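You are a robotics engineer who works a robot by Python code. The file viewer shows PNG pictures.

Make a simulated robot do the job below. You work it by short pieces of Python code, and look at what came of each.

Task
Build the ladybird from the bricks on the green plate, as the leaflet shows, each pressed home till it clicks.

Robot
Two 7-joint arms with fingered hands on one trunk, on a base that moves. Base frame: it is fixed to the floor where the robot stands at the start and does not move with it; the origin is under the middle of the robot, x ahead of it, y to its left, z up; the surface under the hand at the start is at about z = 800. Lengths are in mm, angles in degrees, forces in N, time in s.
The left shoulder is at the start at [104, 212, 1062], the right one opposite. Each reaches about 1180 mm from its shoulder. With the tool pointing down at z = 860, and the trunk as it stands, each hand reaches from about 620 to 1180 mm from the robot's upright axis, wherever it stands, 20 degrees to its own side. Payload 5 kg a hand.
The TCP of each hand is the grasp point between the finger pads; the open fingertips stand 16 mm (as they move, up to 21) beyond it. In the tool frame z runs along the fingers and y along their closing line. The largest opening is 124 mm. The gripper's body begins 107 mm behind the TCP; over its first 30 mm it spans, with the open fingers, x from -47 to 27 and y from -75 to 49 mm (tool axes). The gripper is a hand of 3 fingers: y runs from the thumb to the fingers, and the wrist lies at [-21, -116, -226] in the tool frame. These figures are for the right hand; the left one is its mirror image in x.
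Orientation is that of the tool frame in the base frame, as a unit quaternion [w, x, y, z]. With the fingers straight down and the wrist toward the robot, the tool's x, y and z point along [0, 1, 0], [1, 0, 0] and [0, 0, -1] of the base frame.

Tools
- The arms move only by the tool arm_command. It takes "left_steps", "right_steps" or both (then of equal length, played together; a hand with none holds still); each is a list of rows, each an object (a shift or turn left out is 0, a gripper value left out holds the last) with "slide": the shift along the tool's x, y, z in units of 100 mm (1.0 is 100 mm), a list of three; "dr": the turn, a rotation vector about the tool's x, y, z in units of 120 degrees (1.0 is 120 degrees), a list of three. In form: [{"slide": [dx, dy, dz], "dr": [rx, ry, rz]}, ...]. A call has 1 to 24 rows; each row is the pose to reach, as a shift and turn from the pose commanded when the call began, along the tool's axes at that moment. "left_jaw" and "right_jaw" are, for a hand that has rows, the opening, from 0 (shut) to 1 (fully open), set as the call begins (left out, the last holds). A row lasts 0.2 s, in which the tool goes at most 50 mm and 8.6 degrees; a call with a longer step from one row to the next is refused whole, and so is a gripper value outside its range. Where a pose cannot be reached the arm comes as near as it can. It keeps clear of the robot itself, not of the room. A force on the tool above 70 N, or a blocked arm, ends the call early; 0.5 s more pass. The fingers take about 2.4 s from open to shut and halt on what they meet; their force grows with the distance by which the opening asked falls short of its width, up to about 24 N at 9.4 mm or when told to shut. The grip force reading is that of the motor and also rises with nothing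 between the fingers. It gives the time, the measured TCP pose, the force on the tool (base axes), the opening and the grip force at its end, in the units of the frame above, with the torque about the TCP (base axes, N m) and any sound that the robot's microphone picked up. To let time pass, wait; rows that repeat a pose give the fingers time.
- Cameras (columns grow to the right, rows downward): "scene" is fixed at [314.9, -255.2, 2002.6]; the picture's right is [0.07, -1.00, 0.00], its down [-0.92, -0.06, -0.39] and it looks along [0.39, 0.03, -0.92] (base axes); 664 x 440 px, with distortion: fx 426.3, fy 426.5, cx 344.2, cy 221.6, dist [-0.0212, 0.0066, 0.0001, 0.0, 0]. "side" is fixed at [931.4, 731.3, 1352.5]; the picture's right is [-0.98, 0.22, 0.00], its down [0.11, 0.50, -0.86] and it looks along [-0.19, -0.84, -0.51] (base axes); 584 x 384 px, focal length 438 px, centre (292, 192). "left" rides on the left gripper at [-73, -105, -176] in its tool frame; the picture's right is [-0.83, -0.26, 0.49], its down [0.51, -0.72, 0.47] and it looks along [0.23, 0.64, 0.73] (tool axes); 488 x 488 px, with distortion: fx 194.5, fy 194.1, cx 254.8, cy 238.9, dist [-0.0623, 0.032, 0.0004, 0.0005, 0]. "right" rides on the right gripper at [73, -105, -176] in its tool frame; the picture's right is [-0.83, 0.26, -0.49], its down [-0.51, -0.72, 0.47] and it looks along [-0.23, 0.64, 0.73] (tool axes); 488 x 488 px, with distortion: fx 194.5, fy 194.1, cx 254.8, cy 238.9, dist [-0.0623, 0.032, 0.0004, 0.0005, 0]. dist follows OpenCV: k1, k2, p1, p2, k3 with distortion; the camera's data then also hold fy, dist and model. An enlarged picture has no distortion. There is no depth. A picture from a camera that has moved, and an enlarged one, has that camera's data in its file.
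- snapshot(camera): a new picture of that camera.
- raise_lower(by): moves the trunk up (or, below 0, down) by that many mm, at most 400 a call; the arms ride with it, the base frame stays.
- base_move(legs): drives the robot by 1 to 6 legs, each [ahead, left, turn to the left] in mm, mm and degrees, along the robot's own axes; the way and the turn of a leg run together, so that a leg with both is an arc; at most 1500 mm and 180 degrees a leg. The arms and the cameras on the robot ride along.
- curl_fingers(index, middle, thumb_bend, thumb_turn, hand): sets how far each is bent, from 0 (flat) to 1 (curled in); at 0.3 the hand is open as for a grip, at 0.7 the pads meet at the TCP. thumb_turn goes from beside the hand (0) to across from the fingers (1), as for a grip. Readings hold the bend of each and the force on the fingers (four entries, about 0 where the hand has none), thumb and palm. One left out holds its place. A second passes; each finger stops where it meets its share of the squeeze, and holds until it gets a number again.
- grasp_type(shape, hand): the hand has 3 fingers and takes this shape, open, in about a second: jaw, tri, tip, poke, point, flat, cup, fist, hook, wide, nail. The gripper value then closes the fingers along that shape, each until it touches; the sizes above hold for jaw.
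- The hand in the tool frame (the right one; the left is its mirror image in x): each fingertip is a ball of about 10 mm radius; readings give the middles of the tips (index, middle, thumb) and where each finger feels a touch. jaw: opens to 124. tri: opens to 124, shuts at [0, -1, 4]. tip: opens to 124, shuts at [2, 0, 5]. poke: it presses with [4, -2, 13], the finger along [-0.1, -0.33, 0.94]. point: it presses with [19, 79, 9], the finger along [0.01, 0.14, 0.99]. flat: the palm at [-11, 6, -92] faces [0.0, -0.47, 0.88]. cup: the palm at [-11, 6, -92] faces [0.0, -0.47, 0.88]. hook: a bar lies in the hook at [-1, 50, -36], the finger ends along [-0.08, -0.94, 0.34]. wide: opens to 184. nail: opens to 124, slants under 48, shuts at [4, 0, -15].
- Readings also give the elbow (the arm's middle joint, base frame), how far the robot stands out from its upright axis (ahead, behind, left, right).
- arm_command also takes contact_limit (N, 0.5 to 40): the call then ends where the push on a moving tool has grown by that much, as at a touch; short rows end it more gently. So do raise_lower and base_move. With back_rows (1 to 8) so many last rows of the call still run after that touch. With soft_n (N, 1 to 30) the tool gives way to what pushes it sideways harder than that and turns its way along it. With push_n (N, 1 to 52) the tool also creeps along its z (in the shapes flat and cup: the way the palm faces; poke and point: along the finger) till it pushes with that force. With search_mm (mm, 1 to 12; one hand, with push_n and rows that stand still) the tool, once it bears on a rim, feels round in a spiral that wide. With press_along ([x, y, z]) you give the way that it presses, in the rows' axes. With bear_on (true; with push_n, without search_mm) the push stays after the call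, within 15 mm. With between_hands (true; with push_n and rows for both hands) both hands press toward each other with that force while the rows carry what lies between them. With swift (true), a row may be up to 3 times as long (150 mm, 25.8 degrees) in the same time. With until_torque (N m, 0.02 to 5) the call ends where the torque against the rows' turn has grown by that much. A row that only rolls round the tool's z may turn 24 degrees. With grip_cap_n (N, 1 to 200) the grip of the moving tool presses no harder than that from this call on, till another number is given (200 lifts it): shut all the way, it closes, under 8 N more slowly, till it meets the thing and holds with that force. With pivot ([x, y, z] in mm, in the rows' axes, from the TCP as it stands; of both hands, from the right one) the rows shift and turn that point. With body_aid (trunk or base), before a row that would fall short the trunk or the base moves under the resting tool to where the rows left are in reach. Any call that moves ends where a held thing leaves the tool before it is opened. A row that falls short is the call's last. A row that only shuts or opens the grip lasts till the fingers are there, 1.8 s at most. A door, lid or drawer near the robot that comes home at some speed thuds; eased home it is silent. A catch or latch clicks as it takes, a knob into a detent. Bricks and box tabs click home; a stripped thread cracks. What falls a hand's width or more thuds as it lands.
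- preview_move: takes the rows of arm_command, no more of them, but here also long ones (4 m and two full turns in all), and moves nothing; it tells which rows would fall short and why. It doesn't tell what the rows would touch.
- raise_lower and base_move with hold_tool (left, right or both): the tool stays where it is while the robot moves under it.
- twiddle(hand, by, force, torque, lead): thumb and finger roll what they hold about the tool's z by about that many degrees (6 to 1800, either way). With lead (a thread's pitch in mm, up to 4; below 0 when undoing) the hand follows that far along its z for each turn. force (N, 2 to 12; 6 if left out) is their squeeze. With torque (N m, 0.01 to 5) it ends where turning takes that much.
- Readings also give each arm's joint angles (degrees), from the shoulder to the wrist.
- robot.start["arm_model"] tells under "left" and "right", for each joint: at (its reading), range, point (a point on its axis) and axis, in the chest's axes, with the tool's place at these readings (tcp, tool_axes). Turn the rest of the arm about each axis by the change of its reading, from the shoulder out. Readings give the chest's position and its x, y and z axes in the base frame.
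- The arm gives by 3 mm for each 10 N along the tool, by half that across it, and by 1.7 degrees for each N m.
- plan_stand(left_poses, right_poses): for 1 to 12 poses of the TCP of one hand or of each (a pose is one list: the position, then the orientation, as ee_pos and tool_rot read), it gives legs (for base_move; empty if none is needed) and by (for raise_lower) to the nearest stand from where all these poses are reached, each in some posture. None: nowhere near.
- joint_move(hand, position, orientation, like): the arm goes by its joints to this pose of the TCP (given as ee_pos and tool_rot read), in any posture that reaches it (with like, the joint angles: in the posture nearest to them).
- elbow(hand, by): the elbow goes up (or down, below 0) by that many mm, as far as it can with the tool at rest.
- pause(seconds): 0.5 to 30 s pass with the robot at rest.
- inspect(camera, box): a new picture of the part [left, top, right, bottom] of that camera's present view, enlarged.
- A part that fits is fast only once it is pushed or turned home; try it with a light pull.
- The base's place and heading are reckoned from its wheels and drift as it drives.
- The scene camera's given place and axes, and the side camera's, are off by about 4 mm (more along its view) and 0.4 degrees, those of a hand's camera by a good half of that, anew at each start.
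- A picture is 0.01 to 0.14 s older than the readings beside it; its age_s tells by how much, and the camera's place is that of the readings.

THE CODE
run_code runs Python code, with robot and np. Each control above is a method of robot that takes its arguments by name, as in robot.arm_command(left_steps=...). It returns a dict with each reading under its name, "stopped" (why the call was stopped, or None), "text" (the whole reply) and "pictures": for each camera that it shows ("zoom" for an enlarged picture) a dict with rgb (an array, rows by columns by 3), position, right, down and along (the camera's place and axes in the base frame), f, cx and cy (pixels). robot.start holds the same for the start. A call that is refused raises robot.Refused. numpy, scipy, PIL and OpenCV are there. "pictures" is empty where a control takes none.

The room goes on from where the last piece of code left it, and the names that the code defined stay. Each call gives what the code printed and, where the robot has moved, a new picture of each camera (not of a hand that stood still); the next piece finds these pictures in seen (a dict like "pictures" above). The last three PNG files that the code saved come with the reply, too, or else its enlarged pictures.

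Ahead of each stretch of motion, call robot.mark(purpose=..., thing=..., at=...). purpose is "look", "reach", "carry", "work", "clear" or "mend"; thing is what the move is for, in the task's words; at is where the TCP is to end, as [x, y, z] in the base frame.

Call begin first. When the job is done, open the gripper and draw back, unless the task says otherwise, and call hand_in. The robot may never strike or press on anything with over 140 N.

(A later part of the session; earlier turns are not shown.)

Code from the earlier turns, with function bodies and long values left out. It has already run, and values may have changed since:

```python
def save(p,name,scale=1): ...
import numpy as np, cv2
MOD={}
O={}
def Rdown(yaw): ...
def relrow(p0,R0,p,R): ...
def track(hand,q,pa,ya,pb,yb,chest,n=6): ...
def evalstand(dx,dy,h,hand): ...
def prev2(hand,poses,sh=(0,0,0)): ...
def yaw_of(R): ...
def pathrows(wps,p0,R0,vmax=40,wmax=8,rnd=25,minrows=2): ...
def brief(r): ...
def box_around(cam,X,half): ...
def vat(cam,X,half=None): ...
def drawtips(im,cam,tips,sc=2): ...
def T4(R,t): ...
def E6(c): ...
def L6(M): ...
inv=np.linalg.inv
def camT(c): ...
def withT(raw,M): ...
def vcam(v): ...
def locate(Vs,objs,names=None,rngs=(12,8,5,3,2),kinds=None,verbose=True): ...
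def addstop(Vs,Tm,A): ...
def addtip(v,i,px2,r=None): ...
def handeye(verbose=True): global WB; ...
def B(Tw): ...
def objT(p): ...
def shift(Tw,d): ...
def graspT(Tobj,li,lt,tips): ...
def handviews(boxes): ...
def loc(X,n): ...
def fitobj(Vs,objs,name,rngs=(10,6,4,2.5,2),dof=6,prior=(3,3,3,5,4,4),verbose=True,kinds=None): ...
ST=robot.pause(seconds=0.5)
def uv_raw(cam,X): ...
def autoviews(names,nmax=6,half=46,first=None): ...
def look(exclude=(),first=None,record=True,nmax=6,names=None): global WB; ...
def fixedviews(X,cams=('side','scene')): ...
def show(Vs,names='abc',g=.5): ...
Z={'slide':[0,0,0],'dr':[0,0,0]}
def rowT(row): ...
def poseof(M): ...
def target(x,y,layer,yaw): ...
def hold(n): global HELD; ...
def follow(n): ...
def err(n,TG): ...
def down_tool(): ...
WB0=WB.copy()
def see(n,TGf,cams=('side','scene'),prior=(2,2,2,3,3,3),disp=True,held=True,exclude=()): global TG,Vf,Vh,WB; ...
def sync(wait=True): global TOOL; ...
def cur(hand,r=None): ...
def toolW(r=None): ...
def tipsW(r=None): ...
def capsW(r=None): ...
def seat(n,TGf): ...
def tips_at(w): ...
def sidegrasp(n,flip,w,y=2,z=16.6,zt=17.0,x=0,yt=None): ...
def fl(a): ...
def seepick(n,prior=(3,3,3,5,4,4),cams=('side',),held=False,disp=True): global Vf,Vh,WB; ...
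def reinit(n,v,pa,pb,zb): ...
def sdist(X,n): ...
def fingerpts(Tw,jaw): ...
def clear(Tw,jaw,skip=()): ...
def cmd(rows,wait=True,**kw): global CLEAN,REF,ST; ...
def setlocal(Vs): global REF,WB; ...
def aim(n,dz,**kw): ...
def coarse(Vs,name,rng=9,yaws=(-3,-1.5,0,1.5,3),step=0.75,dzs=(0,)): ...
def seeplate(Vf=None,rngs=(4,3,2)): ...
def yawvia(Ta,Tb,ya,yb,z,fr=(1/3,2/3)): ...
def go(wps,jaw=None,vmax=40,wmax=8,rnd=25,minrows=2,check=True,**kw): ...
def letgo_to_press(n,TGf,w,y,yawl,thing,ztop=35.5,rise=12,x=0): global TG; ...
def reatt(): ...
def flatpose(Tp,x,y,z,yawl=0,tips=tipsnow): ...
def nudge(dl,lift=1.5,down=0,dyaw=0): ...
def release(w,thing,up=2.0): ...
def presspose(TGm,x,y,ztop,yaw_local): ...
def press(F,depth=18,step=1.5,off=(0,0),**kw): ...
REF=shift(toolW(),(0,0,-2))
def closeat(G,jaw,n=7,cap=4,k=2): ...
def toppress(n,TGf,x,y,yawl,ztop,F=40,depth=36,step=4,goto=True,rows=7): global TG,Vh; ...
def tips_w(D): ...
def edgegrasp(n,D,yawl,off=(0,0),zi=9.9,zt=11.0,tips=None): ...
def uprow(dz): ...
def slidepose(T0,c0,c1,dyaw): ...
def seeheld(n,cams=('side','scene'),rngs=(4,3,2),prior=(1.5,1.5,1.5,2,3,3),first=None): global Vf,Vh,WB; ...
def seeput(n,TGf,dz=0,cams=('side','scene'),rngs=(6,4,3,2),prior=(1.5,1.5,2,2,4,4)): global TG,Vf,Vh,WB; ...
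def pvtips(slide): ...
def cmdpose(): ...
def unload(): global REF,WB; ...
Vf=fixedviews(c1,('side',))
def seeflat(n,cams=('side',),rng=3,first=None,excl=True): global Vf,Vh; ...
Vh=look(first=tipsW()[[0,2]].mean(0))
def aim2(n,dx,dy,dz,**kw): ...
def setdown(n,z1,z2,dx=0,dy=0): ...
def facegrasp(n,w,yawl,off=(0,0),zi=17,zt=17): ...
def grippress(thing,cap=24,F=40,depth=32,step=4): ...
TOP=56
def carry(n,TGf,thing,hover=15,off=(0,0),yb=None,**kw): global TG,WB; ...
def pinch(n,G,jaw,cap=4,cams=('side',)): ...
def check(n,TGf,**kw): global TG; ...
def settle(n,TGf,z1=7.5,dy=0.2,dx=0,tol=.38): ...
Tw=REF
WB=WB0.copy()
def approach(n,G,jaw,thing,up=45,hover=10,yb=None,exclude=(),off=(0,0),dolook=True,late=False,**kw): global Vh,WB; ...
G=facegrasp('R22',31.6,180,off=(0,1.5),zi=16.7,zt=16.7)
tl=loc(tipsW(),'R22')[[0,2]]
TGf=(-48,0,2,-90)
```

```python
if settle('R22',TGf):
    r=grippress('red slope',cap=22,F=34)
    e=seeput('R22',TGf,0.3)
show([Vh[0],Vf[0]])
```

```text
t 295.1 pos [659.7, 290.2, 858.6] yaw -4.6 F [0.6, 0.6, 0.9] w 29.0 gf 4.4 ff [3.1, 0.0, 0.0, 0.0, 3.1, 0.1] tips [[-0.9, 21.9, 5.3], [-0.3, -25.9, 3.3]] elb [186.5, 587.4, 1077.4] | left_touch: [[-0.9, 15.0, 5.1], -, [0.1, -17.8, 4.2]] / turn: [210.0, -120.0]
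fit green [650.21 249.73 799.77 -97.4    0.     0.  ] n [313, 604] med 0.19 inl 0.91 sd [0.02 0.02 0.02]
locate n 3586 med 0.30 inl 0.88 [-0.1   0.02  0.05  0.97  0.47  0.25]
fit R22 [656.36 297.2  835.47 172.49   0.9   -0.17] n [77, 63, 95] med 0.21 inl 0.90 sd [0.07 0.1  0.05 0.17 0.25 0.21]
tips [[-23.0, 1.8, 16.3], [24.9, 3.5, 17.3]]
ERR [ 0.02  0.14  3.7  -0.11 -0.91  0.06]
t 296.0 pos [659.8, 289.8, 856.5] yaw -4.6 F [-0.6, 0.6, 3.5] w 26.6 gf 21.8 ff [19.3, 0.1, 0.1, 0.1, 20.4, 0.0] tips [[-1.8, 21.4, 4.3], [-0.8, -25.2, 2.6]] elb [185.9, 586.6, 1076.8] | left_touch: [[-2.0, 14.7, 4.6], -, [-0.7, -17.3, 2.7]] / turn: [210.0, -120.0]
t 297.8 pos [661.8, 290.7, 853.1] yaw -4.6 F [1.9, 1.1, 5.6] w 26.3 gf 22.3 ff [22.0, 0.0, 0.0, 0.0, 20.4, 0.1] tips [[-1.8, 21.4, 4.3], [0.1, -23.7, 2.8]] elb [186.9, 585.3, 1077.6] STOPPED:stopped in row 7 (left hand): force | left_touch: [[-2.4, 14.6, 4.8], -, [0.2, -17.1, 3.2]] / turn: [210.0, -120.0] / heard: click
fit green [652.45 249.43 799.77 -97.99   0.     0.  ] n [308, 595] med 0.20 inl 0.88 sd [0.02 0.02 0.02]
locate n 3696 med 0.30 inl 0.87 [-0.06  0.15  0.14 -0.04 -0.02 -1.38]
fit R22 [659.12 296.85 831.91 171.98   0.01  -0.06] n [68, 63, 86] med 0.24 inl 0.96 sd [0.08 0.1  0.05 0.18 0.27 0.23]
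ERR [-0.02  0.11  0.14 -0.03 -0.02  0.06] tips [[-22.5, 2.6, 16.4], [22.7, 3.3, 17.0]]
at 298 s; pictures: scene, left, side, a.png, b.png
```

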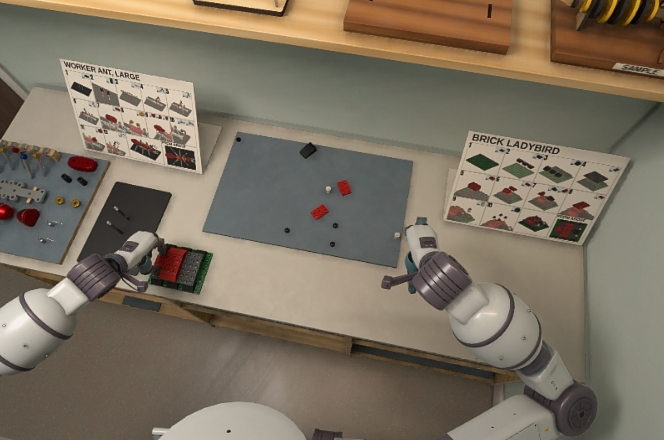

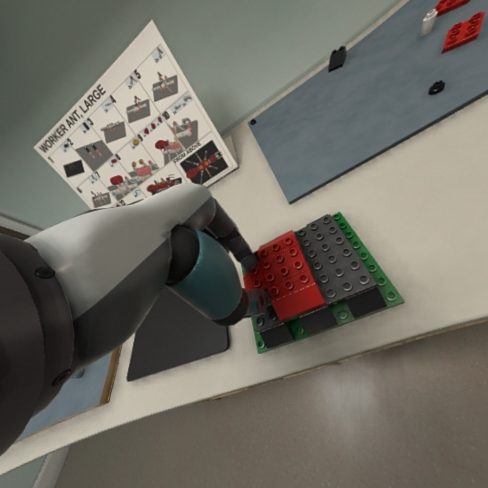

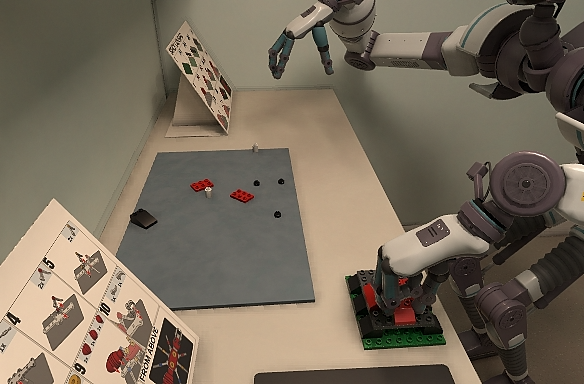

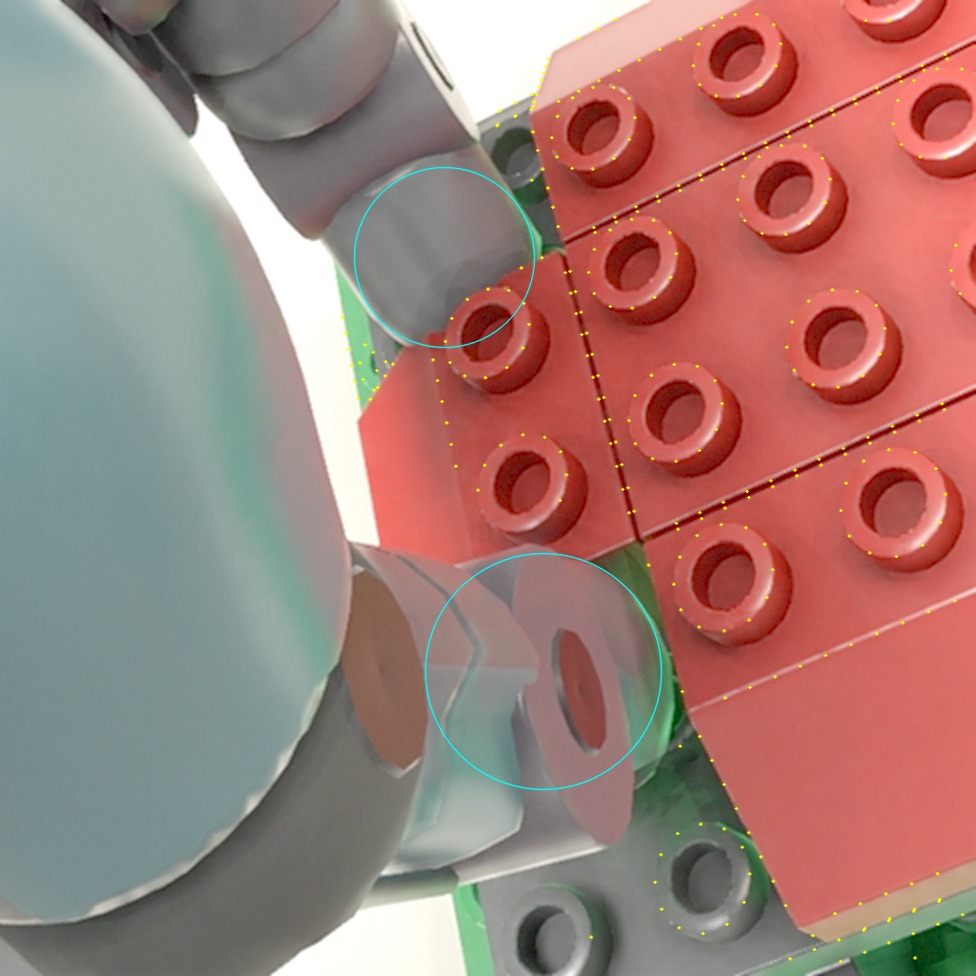

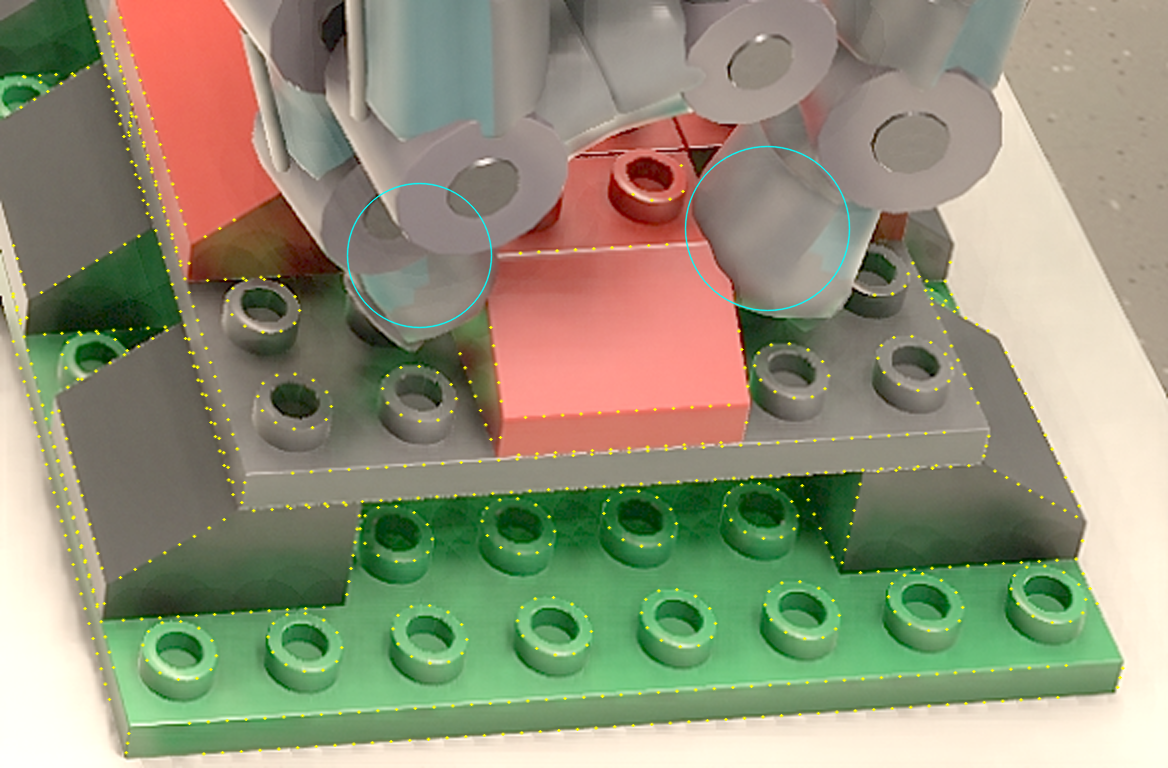

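```python
seat('R22',TGf)
G=facegrasp('K',31.6,180,off=(0,5),zi=16.3,zt=16.4); print(yaw_of(G[:3,:3]),clear(G,42,skip=['K']))
TGf=(40,0,2,90); Gp=target(*TGf)@inv(objT(O['K'][1]))@G; print(yaw_of(Gp[:3,:3]))
unload(); p0,R0=B(REF); ya=yaw_of(G[:3,:3]); yb_=yaw_of(Gp[:3,:3])-360
seq=[shift(REF,(0,0,40)),shift(G,(0,0,70)),G,shift(G,(0,0,70))]+yawvia(G,Gp,ya,yb_,900)+[shift(Gp,(0,0,40)),shift(Gp,(0,0,-25))]
print(robot.preview_move(left_steps=[relrow(p0,R0,*B(x)) for x in seq])['text'])
release(42,'red slope')
unload(); approach('K',G,42,'black head slope',hover=12,late=True); show([Vh[0]])
```

```text
46.18511099065036 {}
174.01642936457162
cmdpose res 0.1 vs reading [-2.3  0.8 -0.4] [ 0.23 -0.02 -0.11]
left hand would fall short: row 7, 8 (row 7: joint 1, 7 at its end (1 is at the shoulder); short by 34.0 mm and 53.0 degrees; another posture of the arm reaches the last pose; with body_aid the robot looks for a place from which the rows are in reach)
left fingertips at the last pose, as now bent (base frame): [[629.0, 214.0, 823.0], [652.0, 197.0, 899.0], [673.0, 207.0, 824.0]]
t 298.9 pos [662.3, 291.4, 853.5] yaw -4.6 F [0.6, -0.5, 0.0] w 39.1 gf 0.1 ff [0.0, 0.1, 0.1, 0.0, 0.1, 0.0] tips [[-0.7, 28.0, 4.8], [0.1, -32.2, 3.4]] elb [187.0, 588.2, 1074.5] | left_mean force: [0.45, -0.13, 1.3] / turn: [210.0, -120.0]
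cmdpose res 0.4 vs reading [-0.8  1.1  1.9] [ 0.17 -0.21  0.03]
t 303.1 pos [1076.1, -100.0, 841.9] yaw 46.2 F [0.1, -0.5, 0.7] w 43.8 gf 0.1 ff [0.0, 0.0, 0.1, 0.0, 0.0, 0.1] tips [[-1.5, 31.8, 4.6], [0.1, -32.2, 3.4]] elb [614.9, 84.0, 1095.2] | turn: [110.0, -20.0]
fit green [651.33 249.52 799.77 -98.03   0.     0.  ] n [344, 310] med 0.40 inl 0.72 sd [0.04 0.04 0.03]
locate n 118 med 0.12 inl 0.96 [ 0.15 -0.03  0.07 -0.44  0.98  0.44]
tips [[-31.7, 4.9, 29.1], [32.4, 5.4, 28.5]] to go [  0.06   0.14 -11.78]
at 303 s; pictures: scene, left, side, a.png
```

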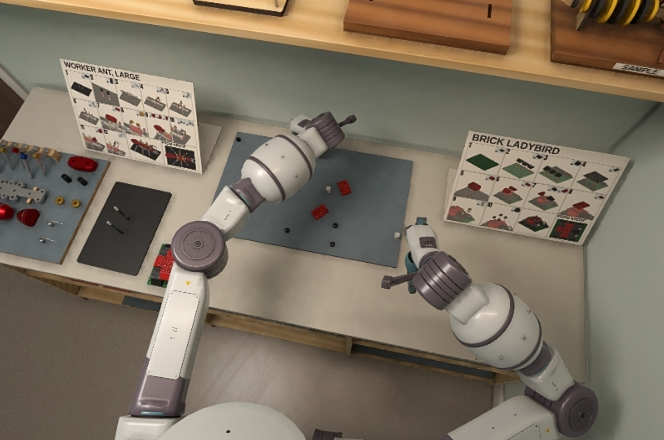

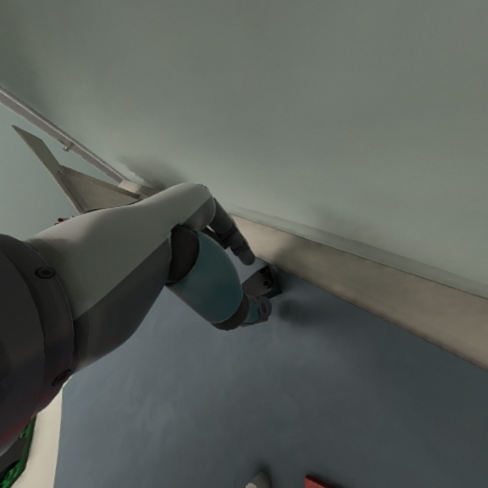

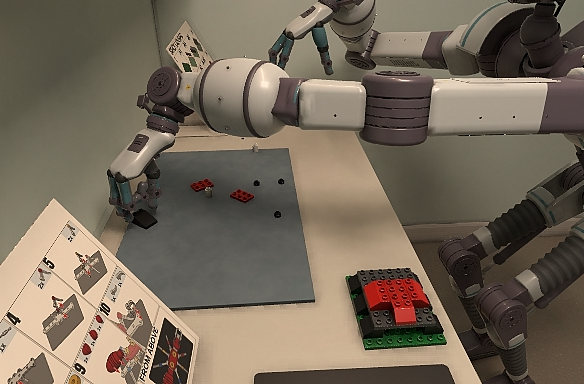

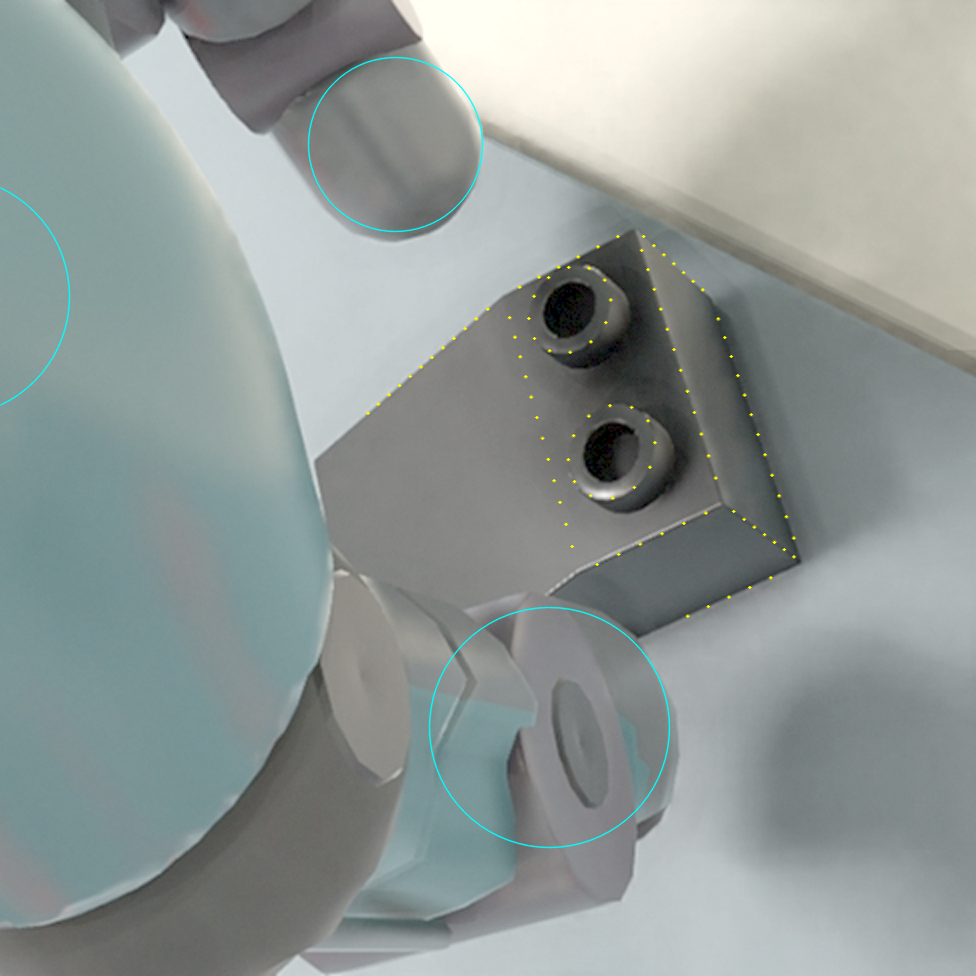

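```python
print(ST['left_joint angles'],[ (j['range']) for j in robot.start['arm_model']['left']['joints']] if 'joints' in robot.start['arm_model']['left'] else robot.start['arm_model']['left'].keys())
unload(); p0,R0=B(REF)
def pv(seq):
    tx=robot.preview_move(left_steps=[relrow(p0,R0,*B(x)) for x in seq])['text'].split('\n')[0]; print(tx[:260]); return tx
def P_(x,y,z,yaw): return T4(Rdown(yaw),[x,y,z])
g=Gp[:3,3]; print(g)
pv([shift(G,(0,0,70)),P_(850,60,900,-20),P_(g[0],g[1],900,-97),P_(g[0],g[1],900,-140),P_(g[0],g[1],900,-165),shift(Gp,(0,0,40)),shift(Gp,(0,0,-25))])
pv([shift(G,(0,0,70)),P_(950,0,900,-50),P_(850,100,900,-120),P_(750,160,900,-160),shift(Gp,(0,0,40)),shift(Gp,(0,0,-25))])
pv([shift(G,(0,0,70)),P_(850,60,900,70),P_(g[0],g[1],900,100),P_(g[0],g[1],900,140),shift(Gp,(0,0,40)),shift(Gp,(0,0,-25))])
```

```text
[129.7, 1.2, -100.7, 41.6, 61.4, -83.6, 90.0] dict_keys(['at', 'range', 'point', 'axis', 'slides', 'tcp', 'tool_axes'])
cmdpose res 0.1 vs reading [-0.7  1.1 -0.3] [0.19 0.27 0.02]
[647.63 214.08 852.79]
left hand would fall short: row 4, 5, 6, 7 (row 4: joint 1, 7 at its end (1 is at the shoulder); short by 2.0 mm and 104.0 degrees; another posture of the arm reaches the last pose; with body_aid the robot looks for a place from which the rows are in reach)
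left hand would fall short: row 4, 5, 6 (row 4: joint 3, 7 at its end (1 is at the shoulder); short by 25.0 mm and 65.0 degrees; another posture of the arm reaches the last pose; with body_aid the robot looks for a place from which the rows are in reach)
left hand would fall short: row 4, 5, 6 (row 4: joint 1, 7 at its end (1 is at the shoulder); short by 1.0 mm and 24.0 degrees; another posture of the arm reaches the last pose; with body_aid the robot looks for a place from which the rows are in reach)
at 303 s; pictures: scene, side
```

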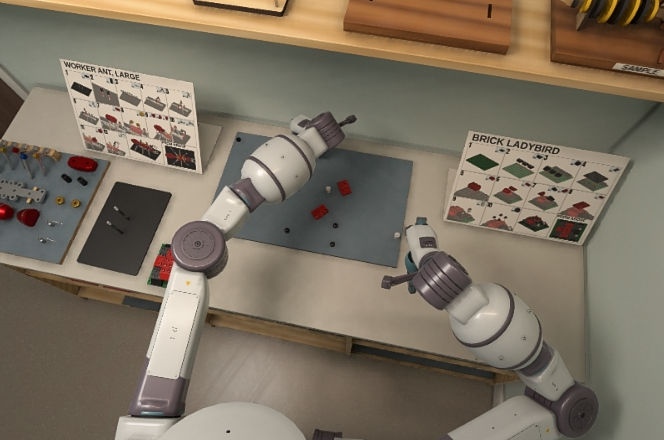

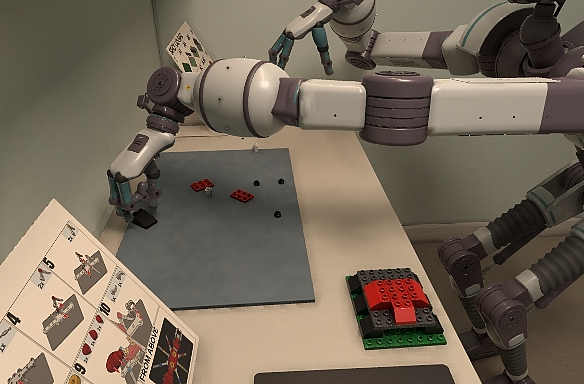

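```python
def unwrap(rows):
    last=np.zeros(3); out=[]
    for r_ in rows:
        v_=np.array(r_['dr'])*120; a=np.linalg.norm(v_)
        if a>1e-6:
            alt=v_*(a-360)/a
            if np.linalg.norm(alt-last)<np.linalg.norm(v_-last): v_=alt
        last=v_; out.append({'slide':r_['slide'],'dr':fl(v_/120)})
    return out
def pv(seq):
    tx=robot.preview_move(left_steps=unwrap([relrow(p0,R0,*B(x)) for x in seq]))['text'].split('\n')[0]; print(tx[:260]); return tx
pv([shift(G,(0,0,70))]+yawvia(G,Gp,ya,yb_,900)+[shift(Gp,(0,0,40)),shift(Gp,(0,0,-25))])
pv([shift(G,(0,0,70)),P_(850,60,900,-20),P_(g[0],g[1],900,-97),P_(g[0],g[1],900,-140),P_(g[0],g[1],900,-165),shift(Gp,(0,0,40)),shift(Gp,(0,0,-25))])
```

```text
every row is in reach
every row is in reach
at 303 s; pictures: scene, side
```

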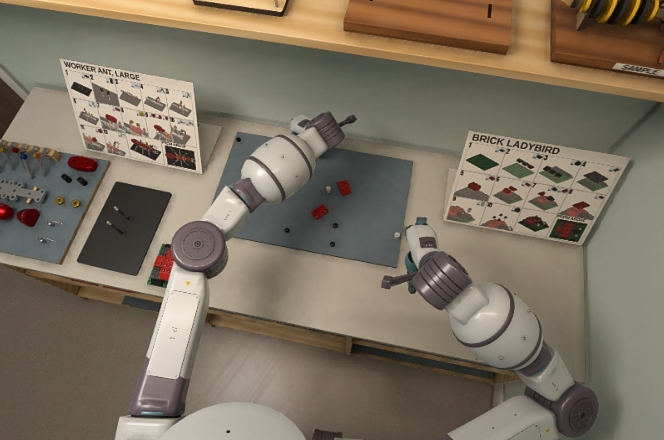

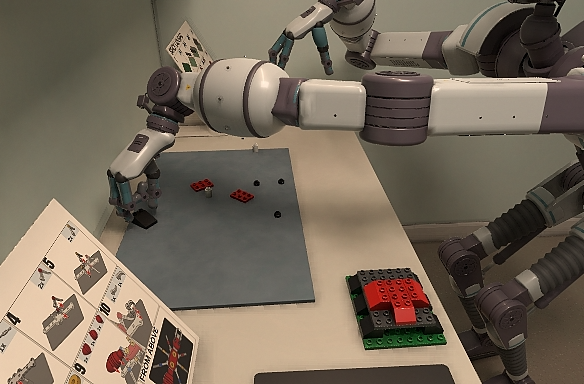

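```python
Vh=look(first=O['K'][1][:3]+[0,0,12])
go([B(G)],vmax=8,check=False)
cmd([Z],left_jaw=25/124,grip_cap_n=4)
Vf=fixedviews(O['K'][1][:3],('side',)); fitobj(Vf,O,'K',dof=3,rngs=(5,3,2)); Vh=look(first=tipsW()[[0,2]].mean(0)); tl=loc(tipsW(),'K')[[0,2]]; print(tl); hold('K')
assert ST['left_finger forces'][0]>2 and np.abs(tl[:,2]-16.4).max()<2.2 and np.abs(tl[:,1]-5).max()<3
r=carry('K',TGf,'black head slope',hover=13,off=(0,-5),yb=(ya,yb_))
save(robot.snapshot(camera='left')['pictures']['left'],'a.png',2)
```

```text
locate n 119 med 0.13 inl 0.97 [ 0.12 -0.04  0.07 -0.36  0.85  0.4 ]
t 304.0 pos [1075.6, -97.7, 829.6] yaw 46.3 F [0.0, 0.6, -0.6] w 43.8 gf 0.0 ff [0.0, 0.1, 0.0, 0.0, 0.0, 0.1] tips [[-1.5, 31.8, 4.6], [0.1, -32.2, 3.4]] elb [614.4, 82.5, 1087.2] | turn: [110.0, -10.0]
t 305.3 pos [1075.6, -97.5, 829.1] yaw 46.3 F [-0.2, 0.0, 1.2] w 29.4 gf 4.5 ff [3.5, 0.0, 0.1, 0.0, 3.7, 0.0] tips [[-2.6, 24.7, 4.8], [-0.4, -24.8, 2.8]] elb [614.4, 82.5, 1087.2] | left_mean force: [-0.09, 0.13, 0.27] / left_touch: [[-1.0, 15.9, 5.1], -, [0.7, -16.1, 3.9]] / turn: [110.0, -10.0]
fit K [1072.94  -89.53  807.62 -136.12    0.      0.  ] n [62] med 0.07 inl 1.00 sd [0.1  0.12 0.42]
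locate n 113 med 0.13 inl 0.92 [ 0.07 -0.08  0.1   0.52  0.36 -0.29]
[[-24.51   4.69  16.33]
 [ 25.06   4.45  17.3 ]]
cmdpose res 0.3 vs reading [-1.  -0.3  0.6] [0.28 0.1  0.08]
t 309.4 pos [858.9, 54.7, 897.0] yaw -71.9 F [-0.4, 0.3, 0.0] w 29.6 gf 4.5 ff [3.4, 0.1, 0.0, 0.0, 3.4, 0.0] tips [[-2.6, 24.7, 4.8], [-0.5, -24.2, 3.3]] elb [486.9, 437.9, 1075.7] | left_touch: [[-0.2, 15.9, 5.2], -, [-0.1, -14.6, 3.0]] / turn: [140.0, -200.0]
t 313.1 pos [647.2, 202.8, 864.1] yaw 174.1 F [-1.3, -0.6, -0.6] w 29.7 gf 3.5 ff [3.5, 0.1, 0.0, 0.0, 3.5, 0.0] tips [[-2.6, 24.7, 4.8], [-0.5, -24.2, 3.3]] elb [449.0, 471.1, 1125.8] | left_touch: [[-0.7, 15.9, 4.5], -, [-0.9, -14.4, 3.6]] / turn: [40.0, -290.0]
at 313 s; pictures: scene, left, side, a.png
```

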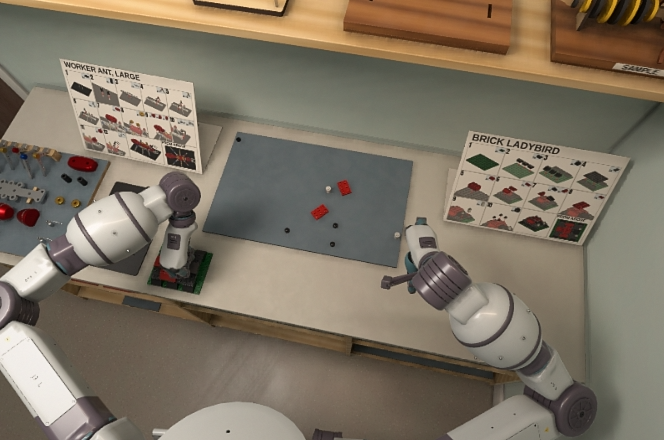

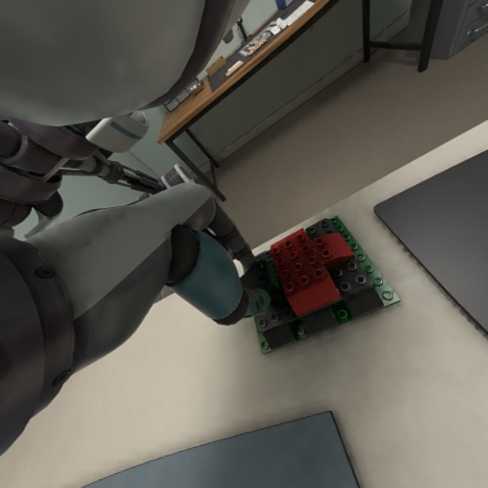

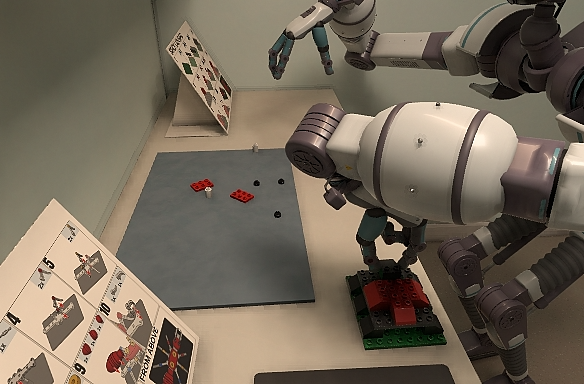

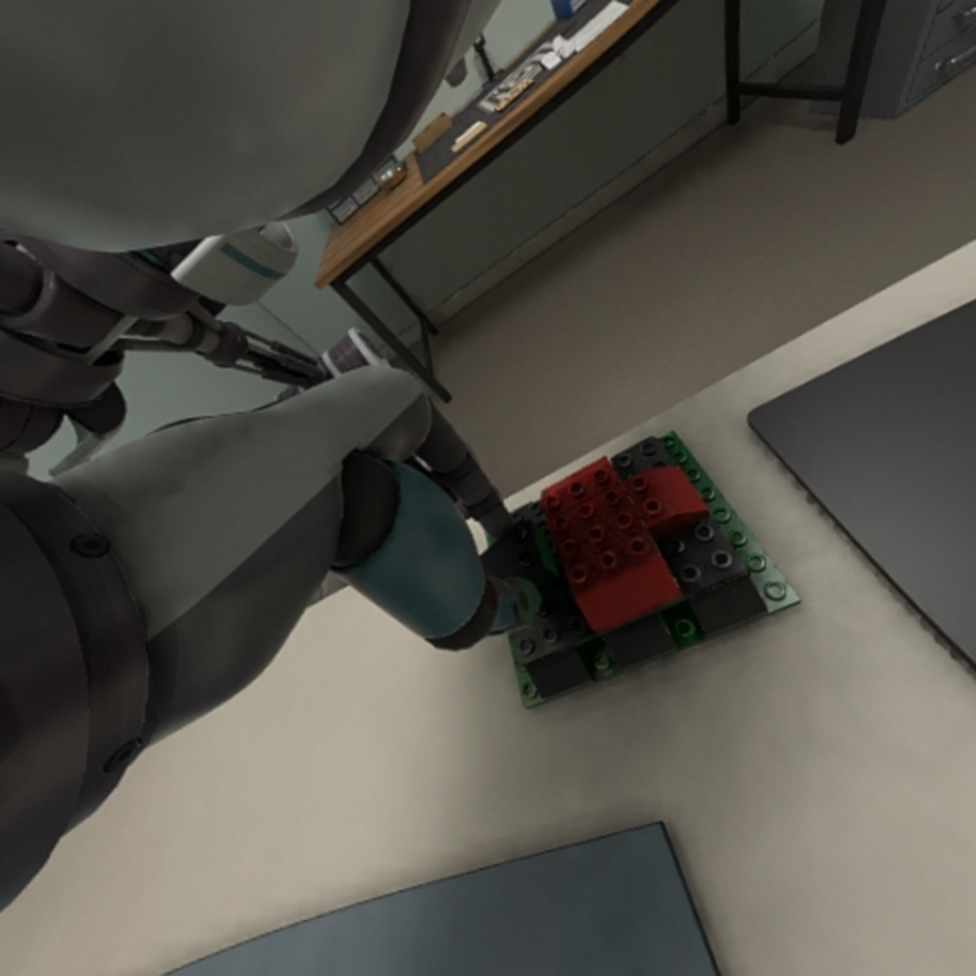

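```python
e=check('K',TGf,rngs=(8,6,4,3,2),prior=(2,2,2,3,4,4)); show([Vh[0]]+Vf)
```

```text
fit green [651.66 249.47 799.77 -97.76   0.     0.  ] n [315, 579] med 0.18 inl 0.91 sd [0.02 0.03 0.02]
locate n 3617 med 0.36 inl 0.78 [ 0.09  0.02  0.06 -0.22  1.32 -0.57]
fit K [644.61 203.85 842.02  -8.16   0.1    0.97] n [105, 114, 49] med 0.30 inl 0.78 sd [0.07 0.06 0.09 0.12 0.14 0.2 ]
tips [[-24.3, 4.6, 16.1], [24.7, 4.4, 17.1]]
ERR [-0.83 -6.15 10.25 -0.39 -0.04  0.97]
at 313 s; pictures: a.png, b.png, c.png
```

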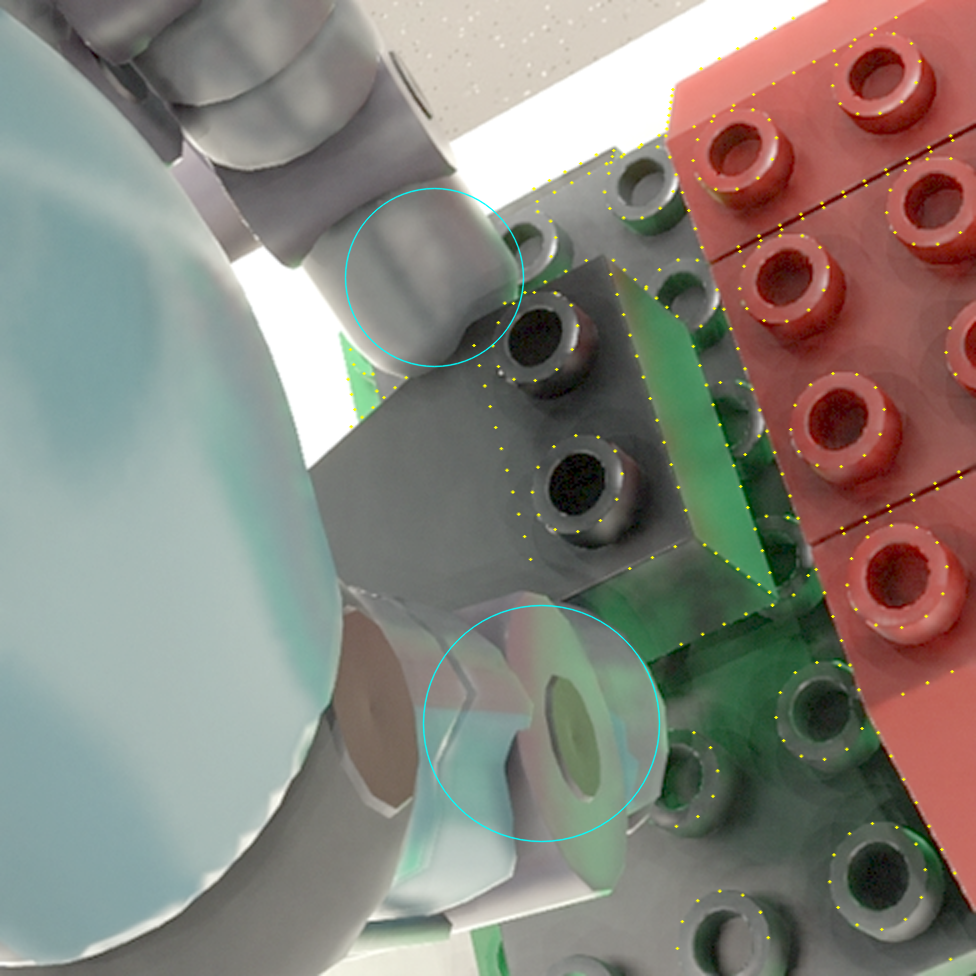

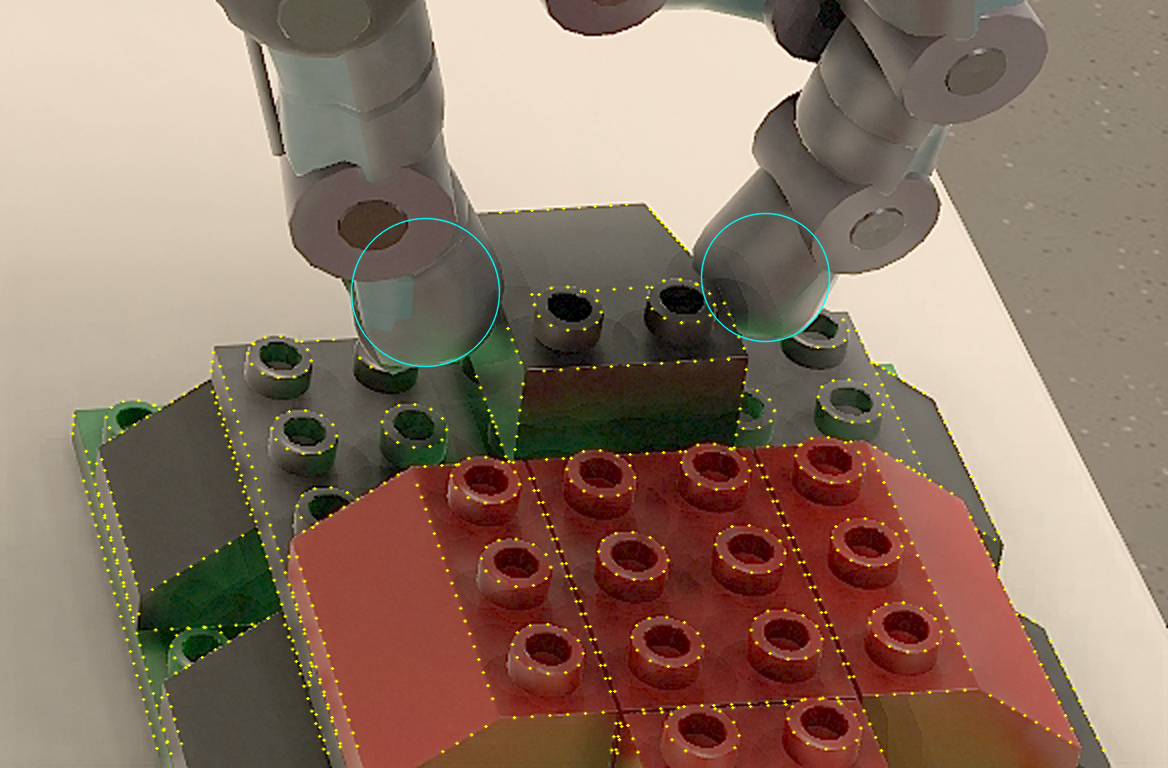

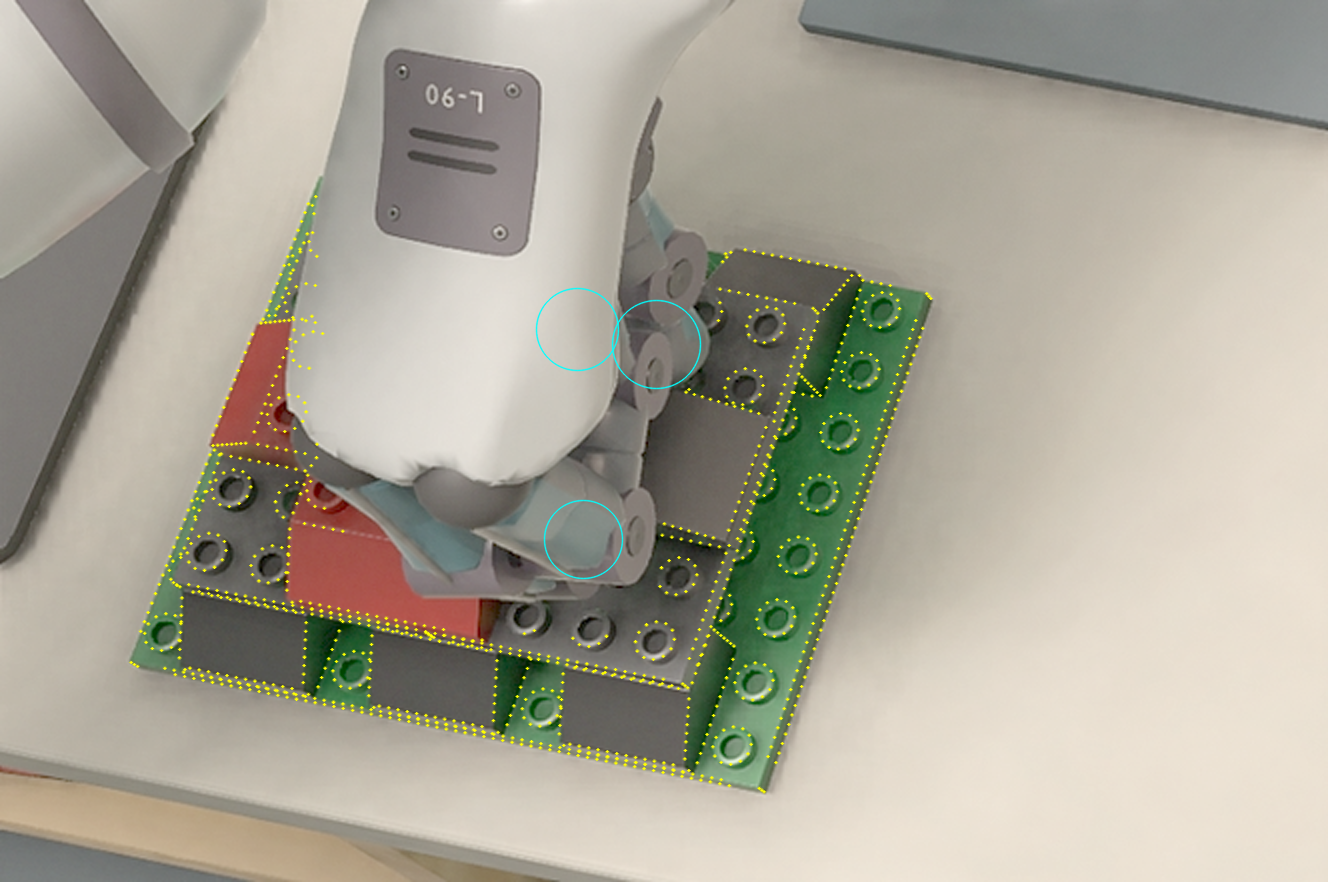

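```python
if settle('K',TGf):
    r=grippress('black head slope',cap=24,F=40)
    e=seeput('K',TGf,0.3)
show([Vh[0],Vf[0]])
```

```text
t 314.2 pos [649.0, 209.1, 857.1] yaw 174.6 F [0.0, -0.9, -0.2] w 29.7 gf 4.1 ff [3.6, 0.1, 0.0, 0.0, 3.6, 0.1] tips [[-2.6, 24.7, 4.8], [-0.5, -24.2, 3.3]] elb [442.4, 473.5, 1139.6] | left_touch: [[-1.3, 15.8, 5.3], -, [-0.7, -15.2, 4.4]] / turn: [40.0, -290.0]
fit green [651.66 249.52 799.77 -97.77   0.     0.  ] n [315, 601] med 0.17 inl 0.90 sd [0.02 0.03 0.02]
locate n 3406 med 0.34 inl 0.80 [ 0.02  0.05  0.    0.26  1.31 -1.6 ]
fit K [646.56 210.24 836.12  -7.65   0.1   -0.4 ] n [83, 90, 49] med 0.20 inl 0.93 sd [0.08 0.08 0.09 0.16 0.16 0.21]
tips [[-24.3, 4.8, 16.5], [24.7, 4.5, 17.2]]
ERR [ 0.26  0.39  4.35  0.12  0.16 -0.38]
t 315.2 pos [649.5, 207.8, 856.7] yaw 174.6 F [0.9, -0.4, 1.4] w 29.9 gf 3.6 ff [3.6, 0.0, 0.0, 0.0, 3.8, 0.1] tips [[-2.6, 24.7, 4.8], [-0.5, -24.2, 3.3]] elb [443.2, 476.7, 1137.4] | left_touch: [[-1.7, 15.9, 4.5], -, [-0.3, -15.1, 3.4]] / turn: [40.0, -290.0]
fit green [651.81 249.27 799.77 -97.69   0.     0.  ] n [320, 601] med 0.20 inl 0.91 sd [0.02 0.03 0.02]
locate n 2720 med 0.34 inl 0.81 [ 0.04  0.06 -0.09 -0.25  1.68 -0.83]
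fit K [646.56 209.73 835.3   -7.89   0.14  -0.34] n [78, 92, 46] med 0.21 inl 0.90 sd [0.08 0.09 0.09 0.16 0.16 0.21]
tips [[-24.2, 4.7, 16.2], [24.7, 4.6, 16.9]]
ERR [ 0.08  0.12  3.53 -0.2   0.18 -0.32]
t 315.9 pos [648.8, 208.3, 855.7] yaw 174.6 F [0.8, 1.5, 2.9] w 27.7 gf 24.2 ff [21.9, 0.1, 0.0, 0.0, 22.6, 0.0] tips [[-1.6, 23.5, 5.5], [-0.4, -23.1, 2.9]] elb [444.0, 472.1, 1138.8] | left_touch: [[-0.4, 15.9, 5.1], -, [-0.8, -15.1, 3.3]] / turn: [40.0, -290.0]
t 317.8 pos [650.9, 208.5, 851.7] yaw 174.7 F [1.2, 0.7, 5.7] w 29.1 gf 24.3 ff [22.0, 0.0, 0.0, 0.1, 23.7, 0.1] tips [[-1.6, 22.2, 4.4], [-0.6, -23.2, 3.6]] elb [442.6, 473.9, 1140.4] STOPPED:stopped in row 7 (left hand): force | left_touch: [[-1.4, 16.5, 4.2], -, [-1.3, -16.0, 2.8]] / turn: [40.0, -290.0] / heard: click
fit green [652.35 249.33 799.77 -97.58   0.     0.  ] n [302, 603] med 0.18 inl 0.93 sd [0.02 0.03 0.02]
locate n 3669 med 0.34 inl 0.81 [ 0.02 -0.1  -0.01 -0.14 -0.06 -0.24]
fit K [647.09 209.71 831.69  -7.69   0.04  -0.17] n [77, 81, 48] med 0.21 inl 0.91 sd [0.09 0.09 0.09 0.17 0.17 0.23]
ERR [ 0.01  0.03 -0.08 -0.11  0.06 -0.16] tips [[-22.1, 3.4, 15.2], [23.3, 4.2, 15.5]]
at 318 s; pictures: scene, left, side, a.png, b.png
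```

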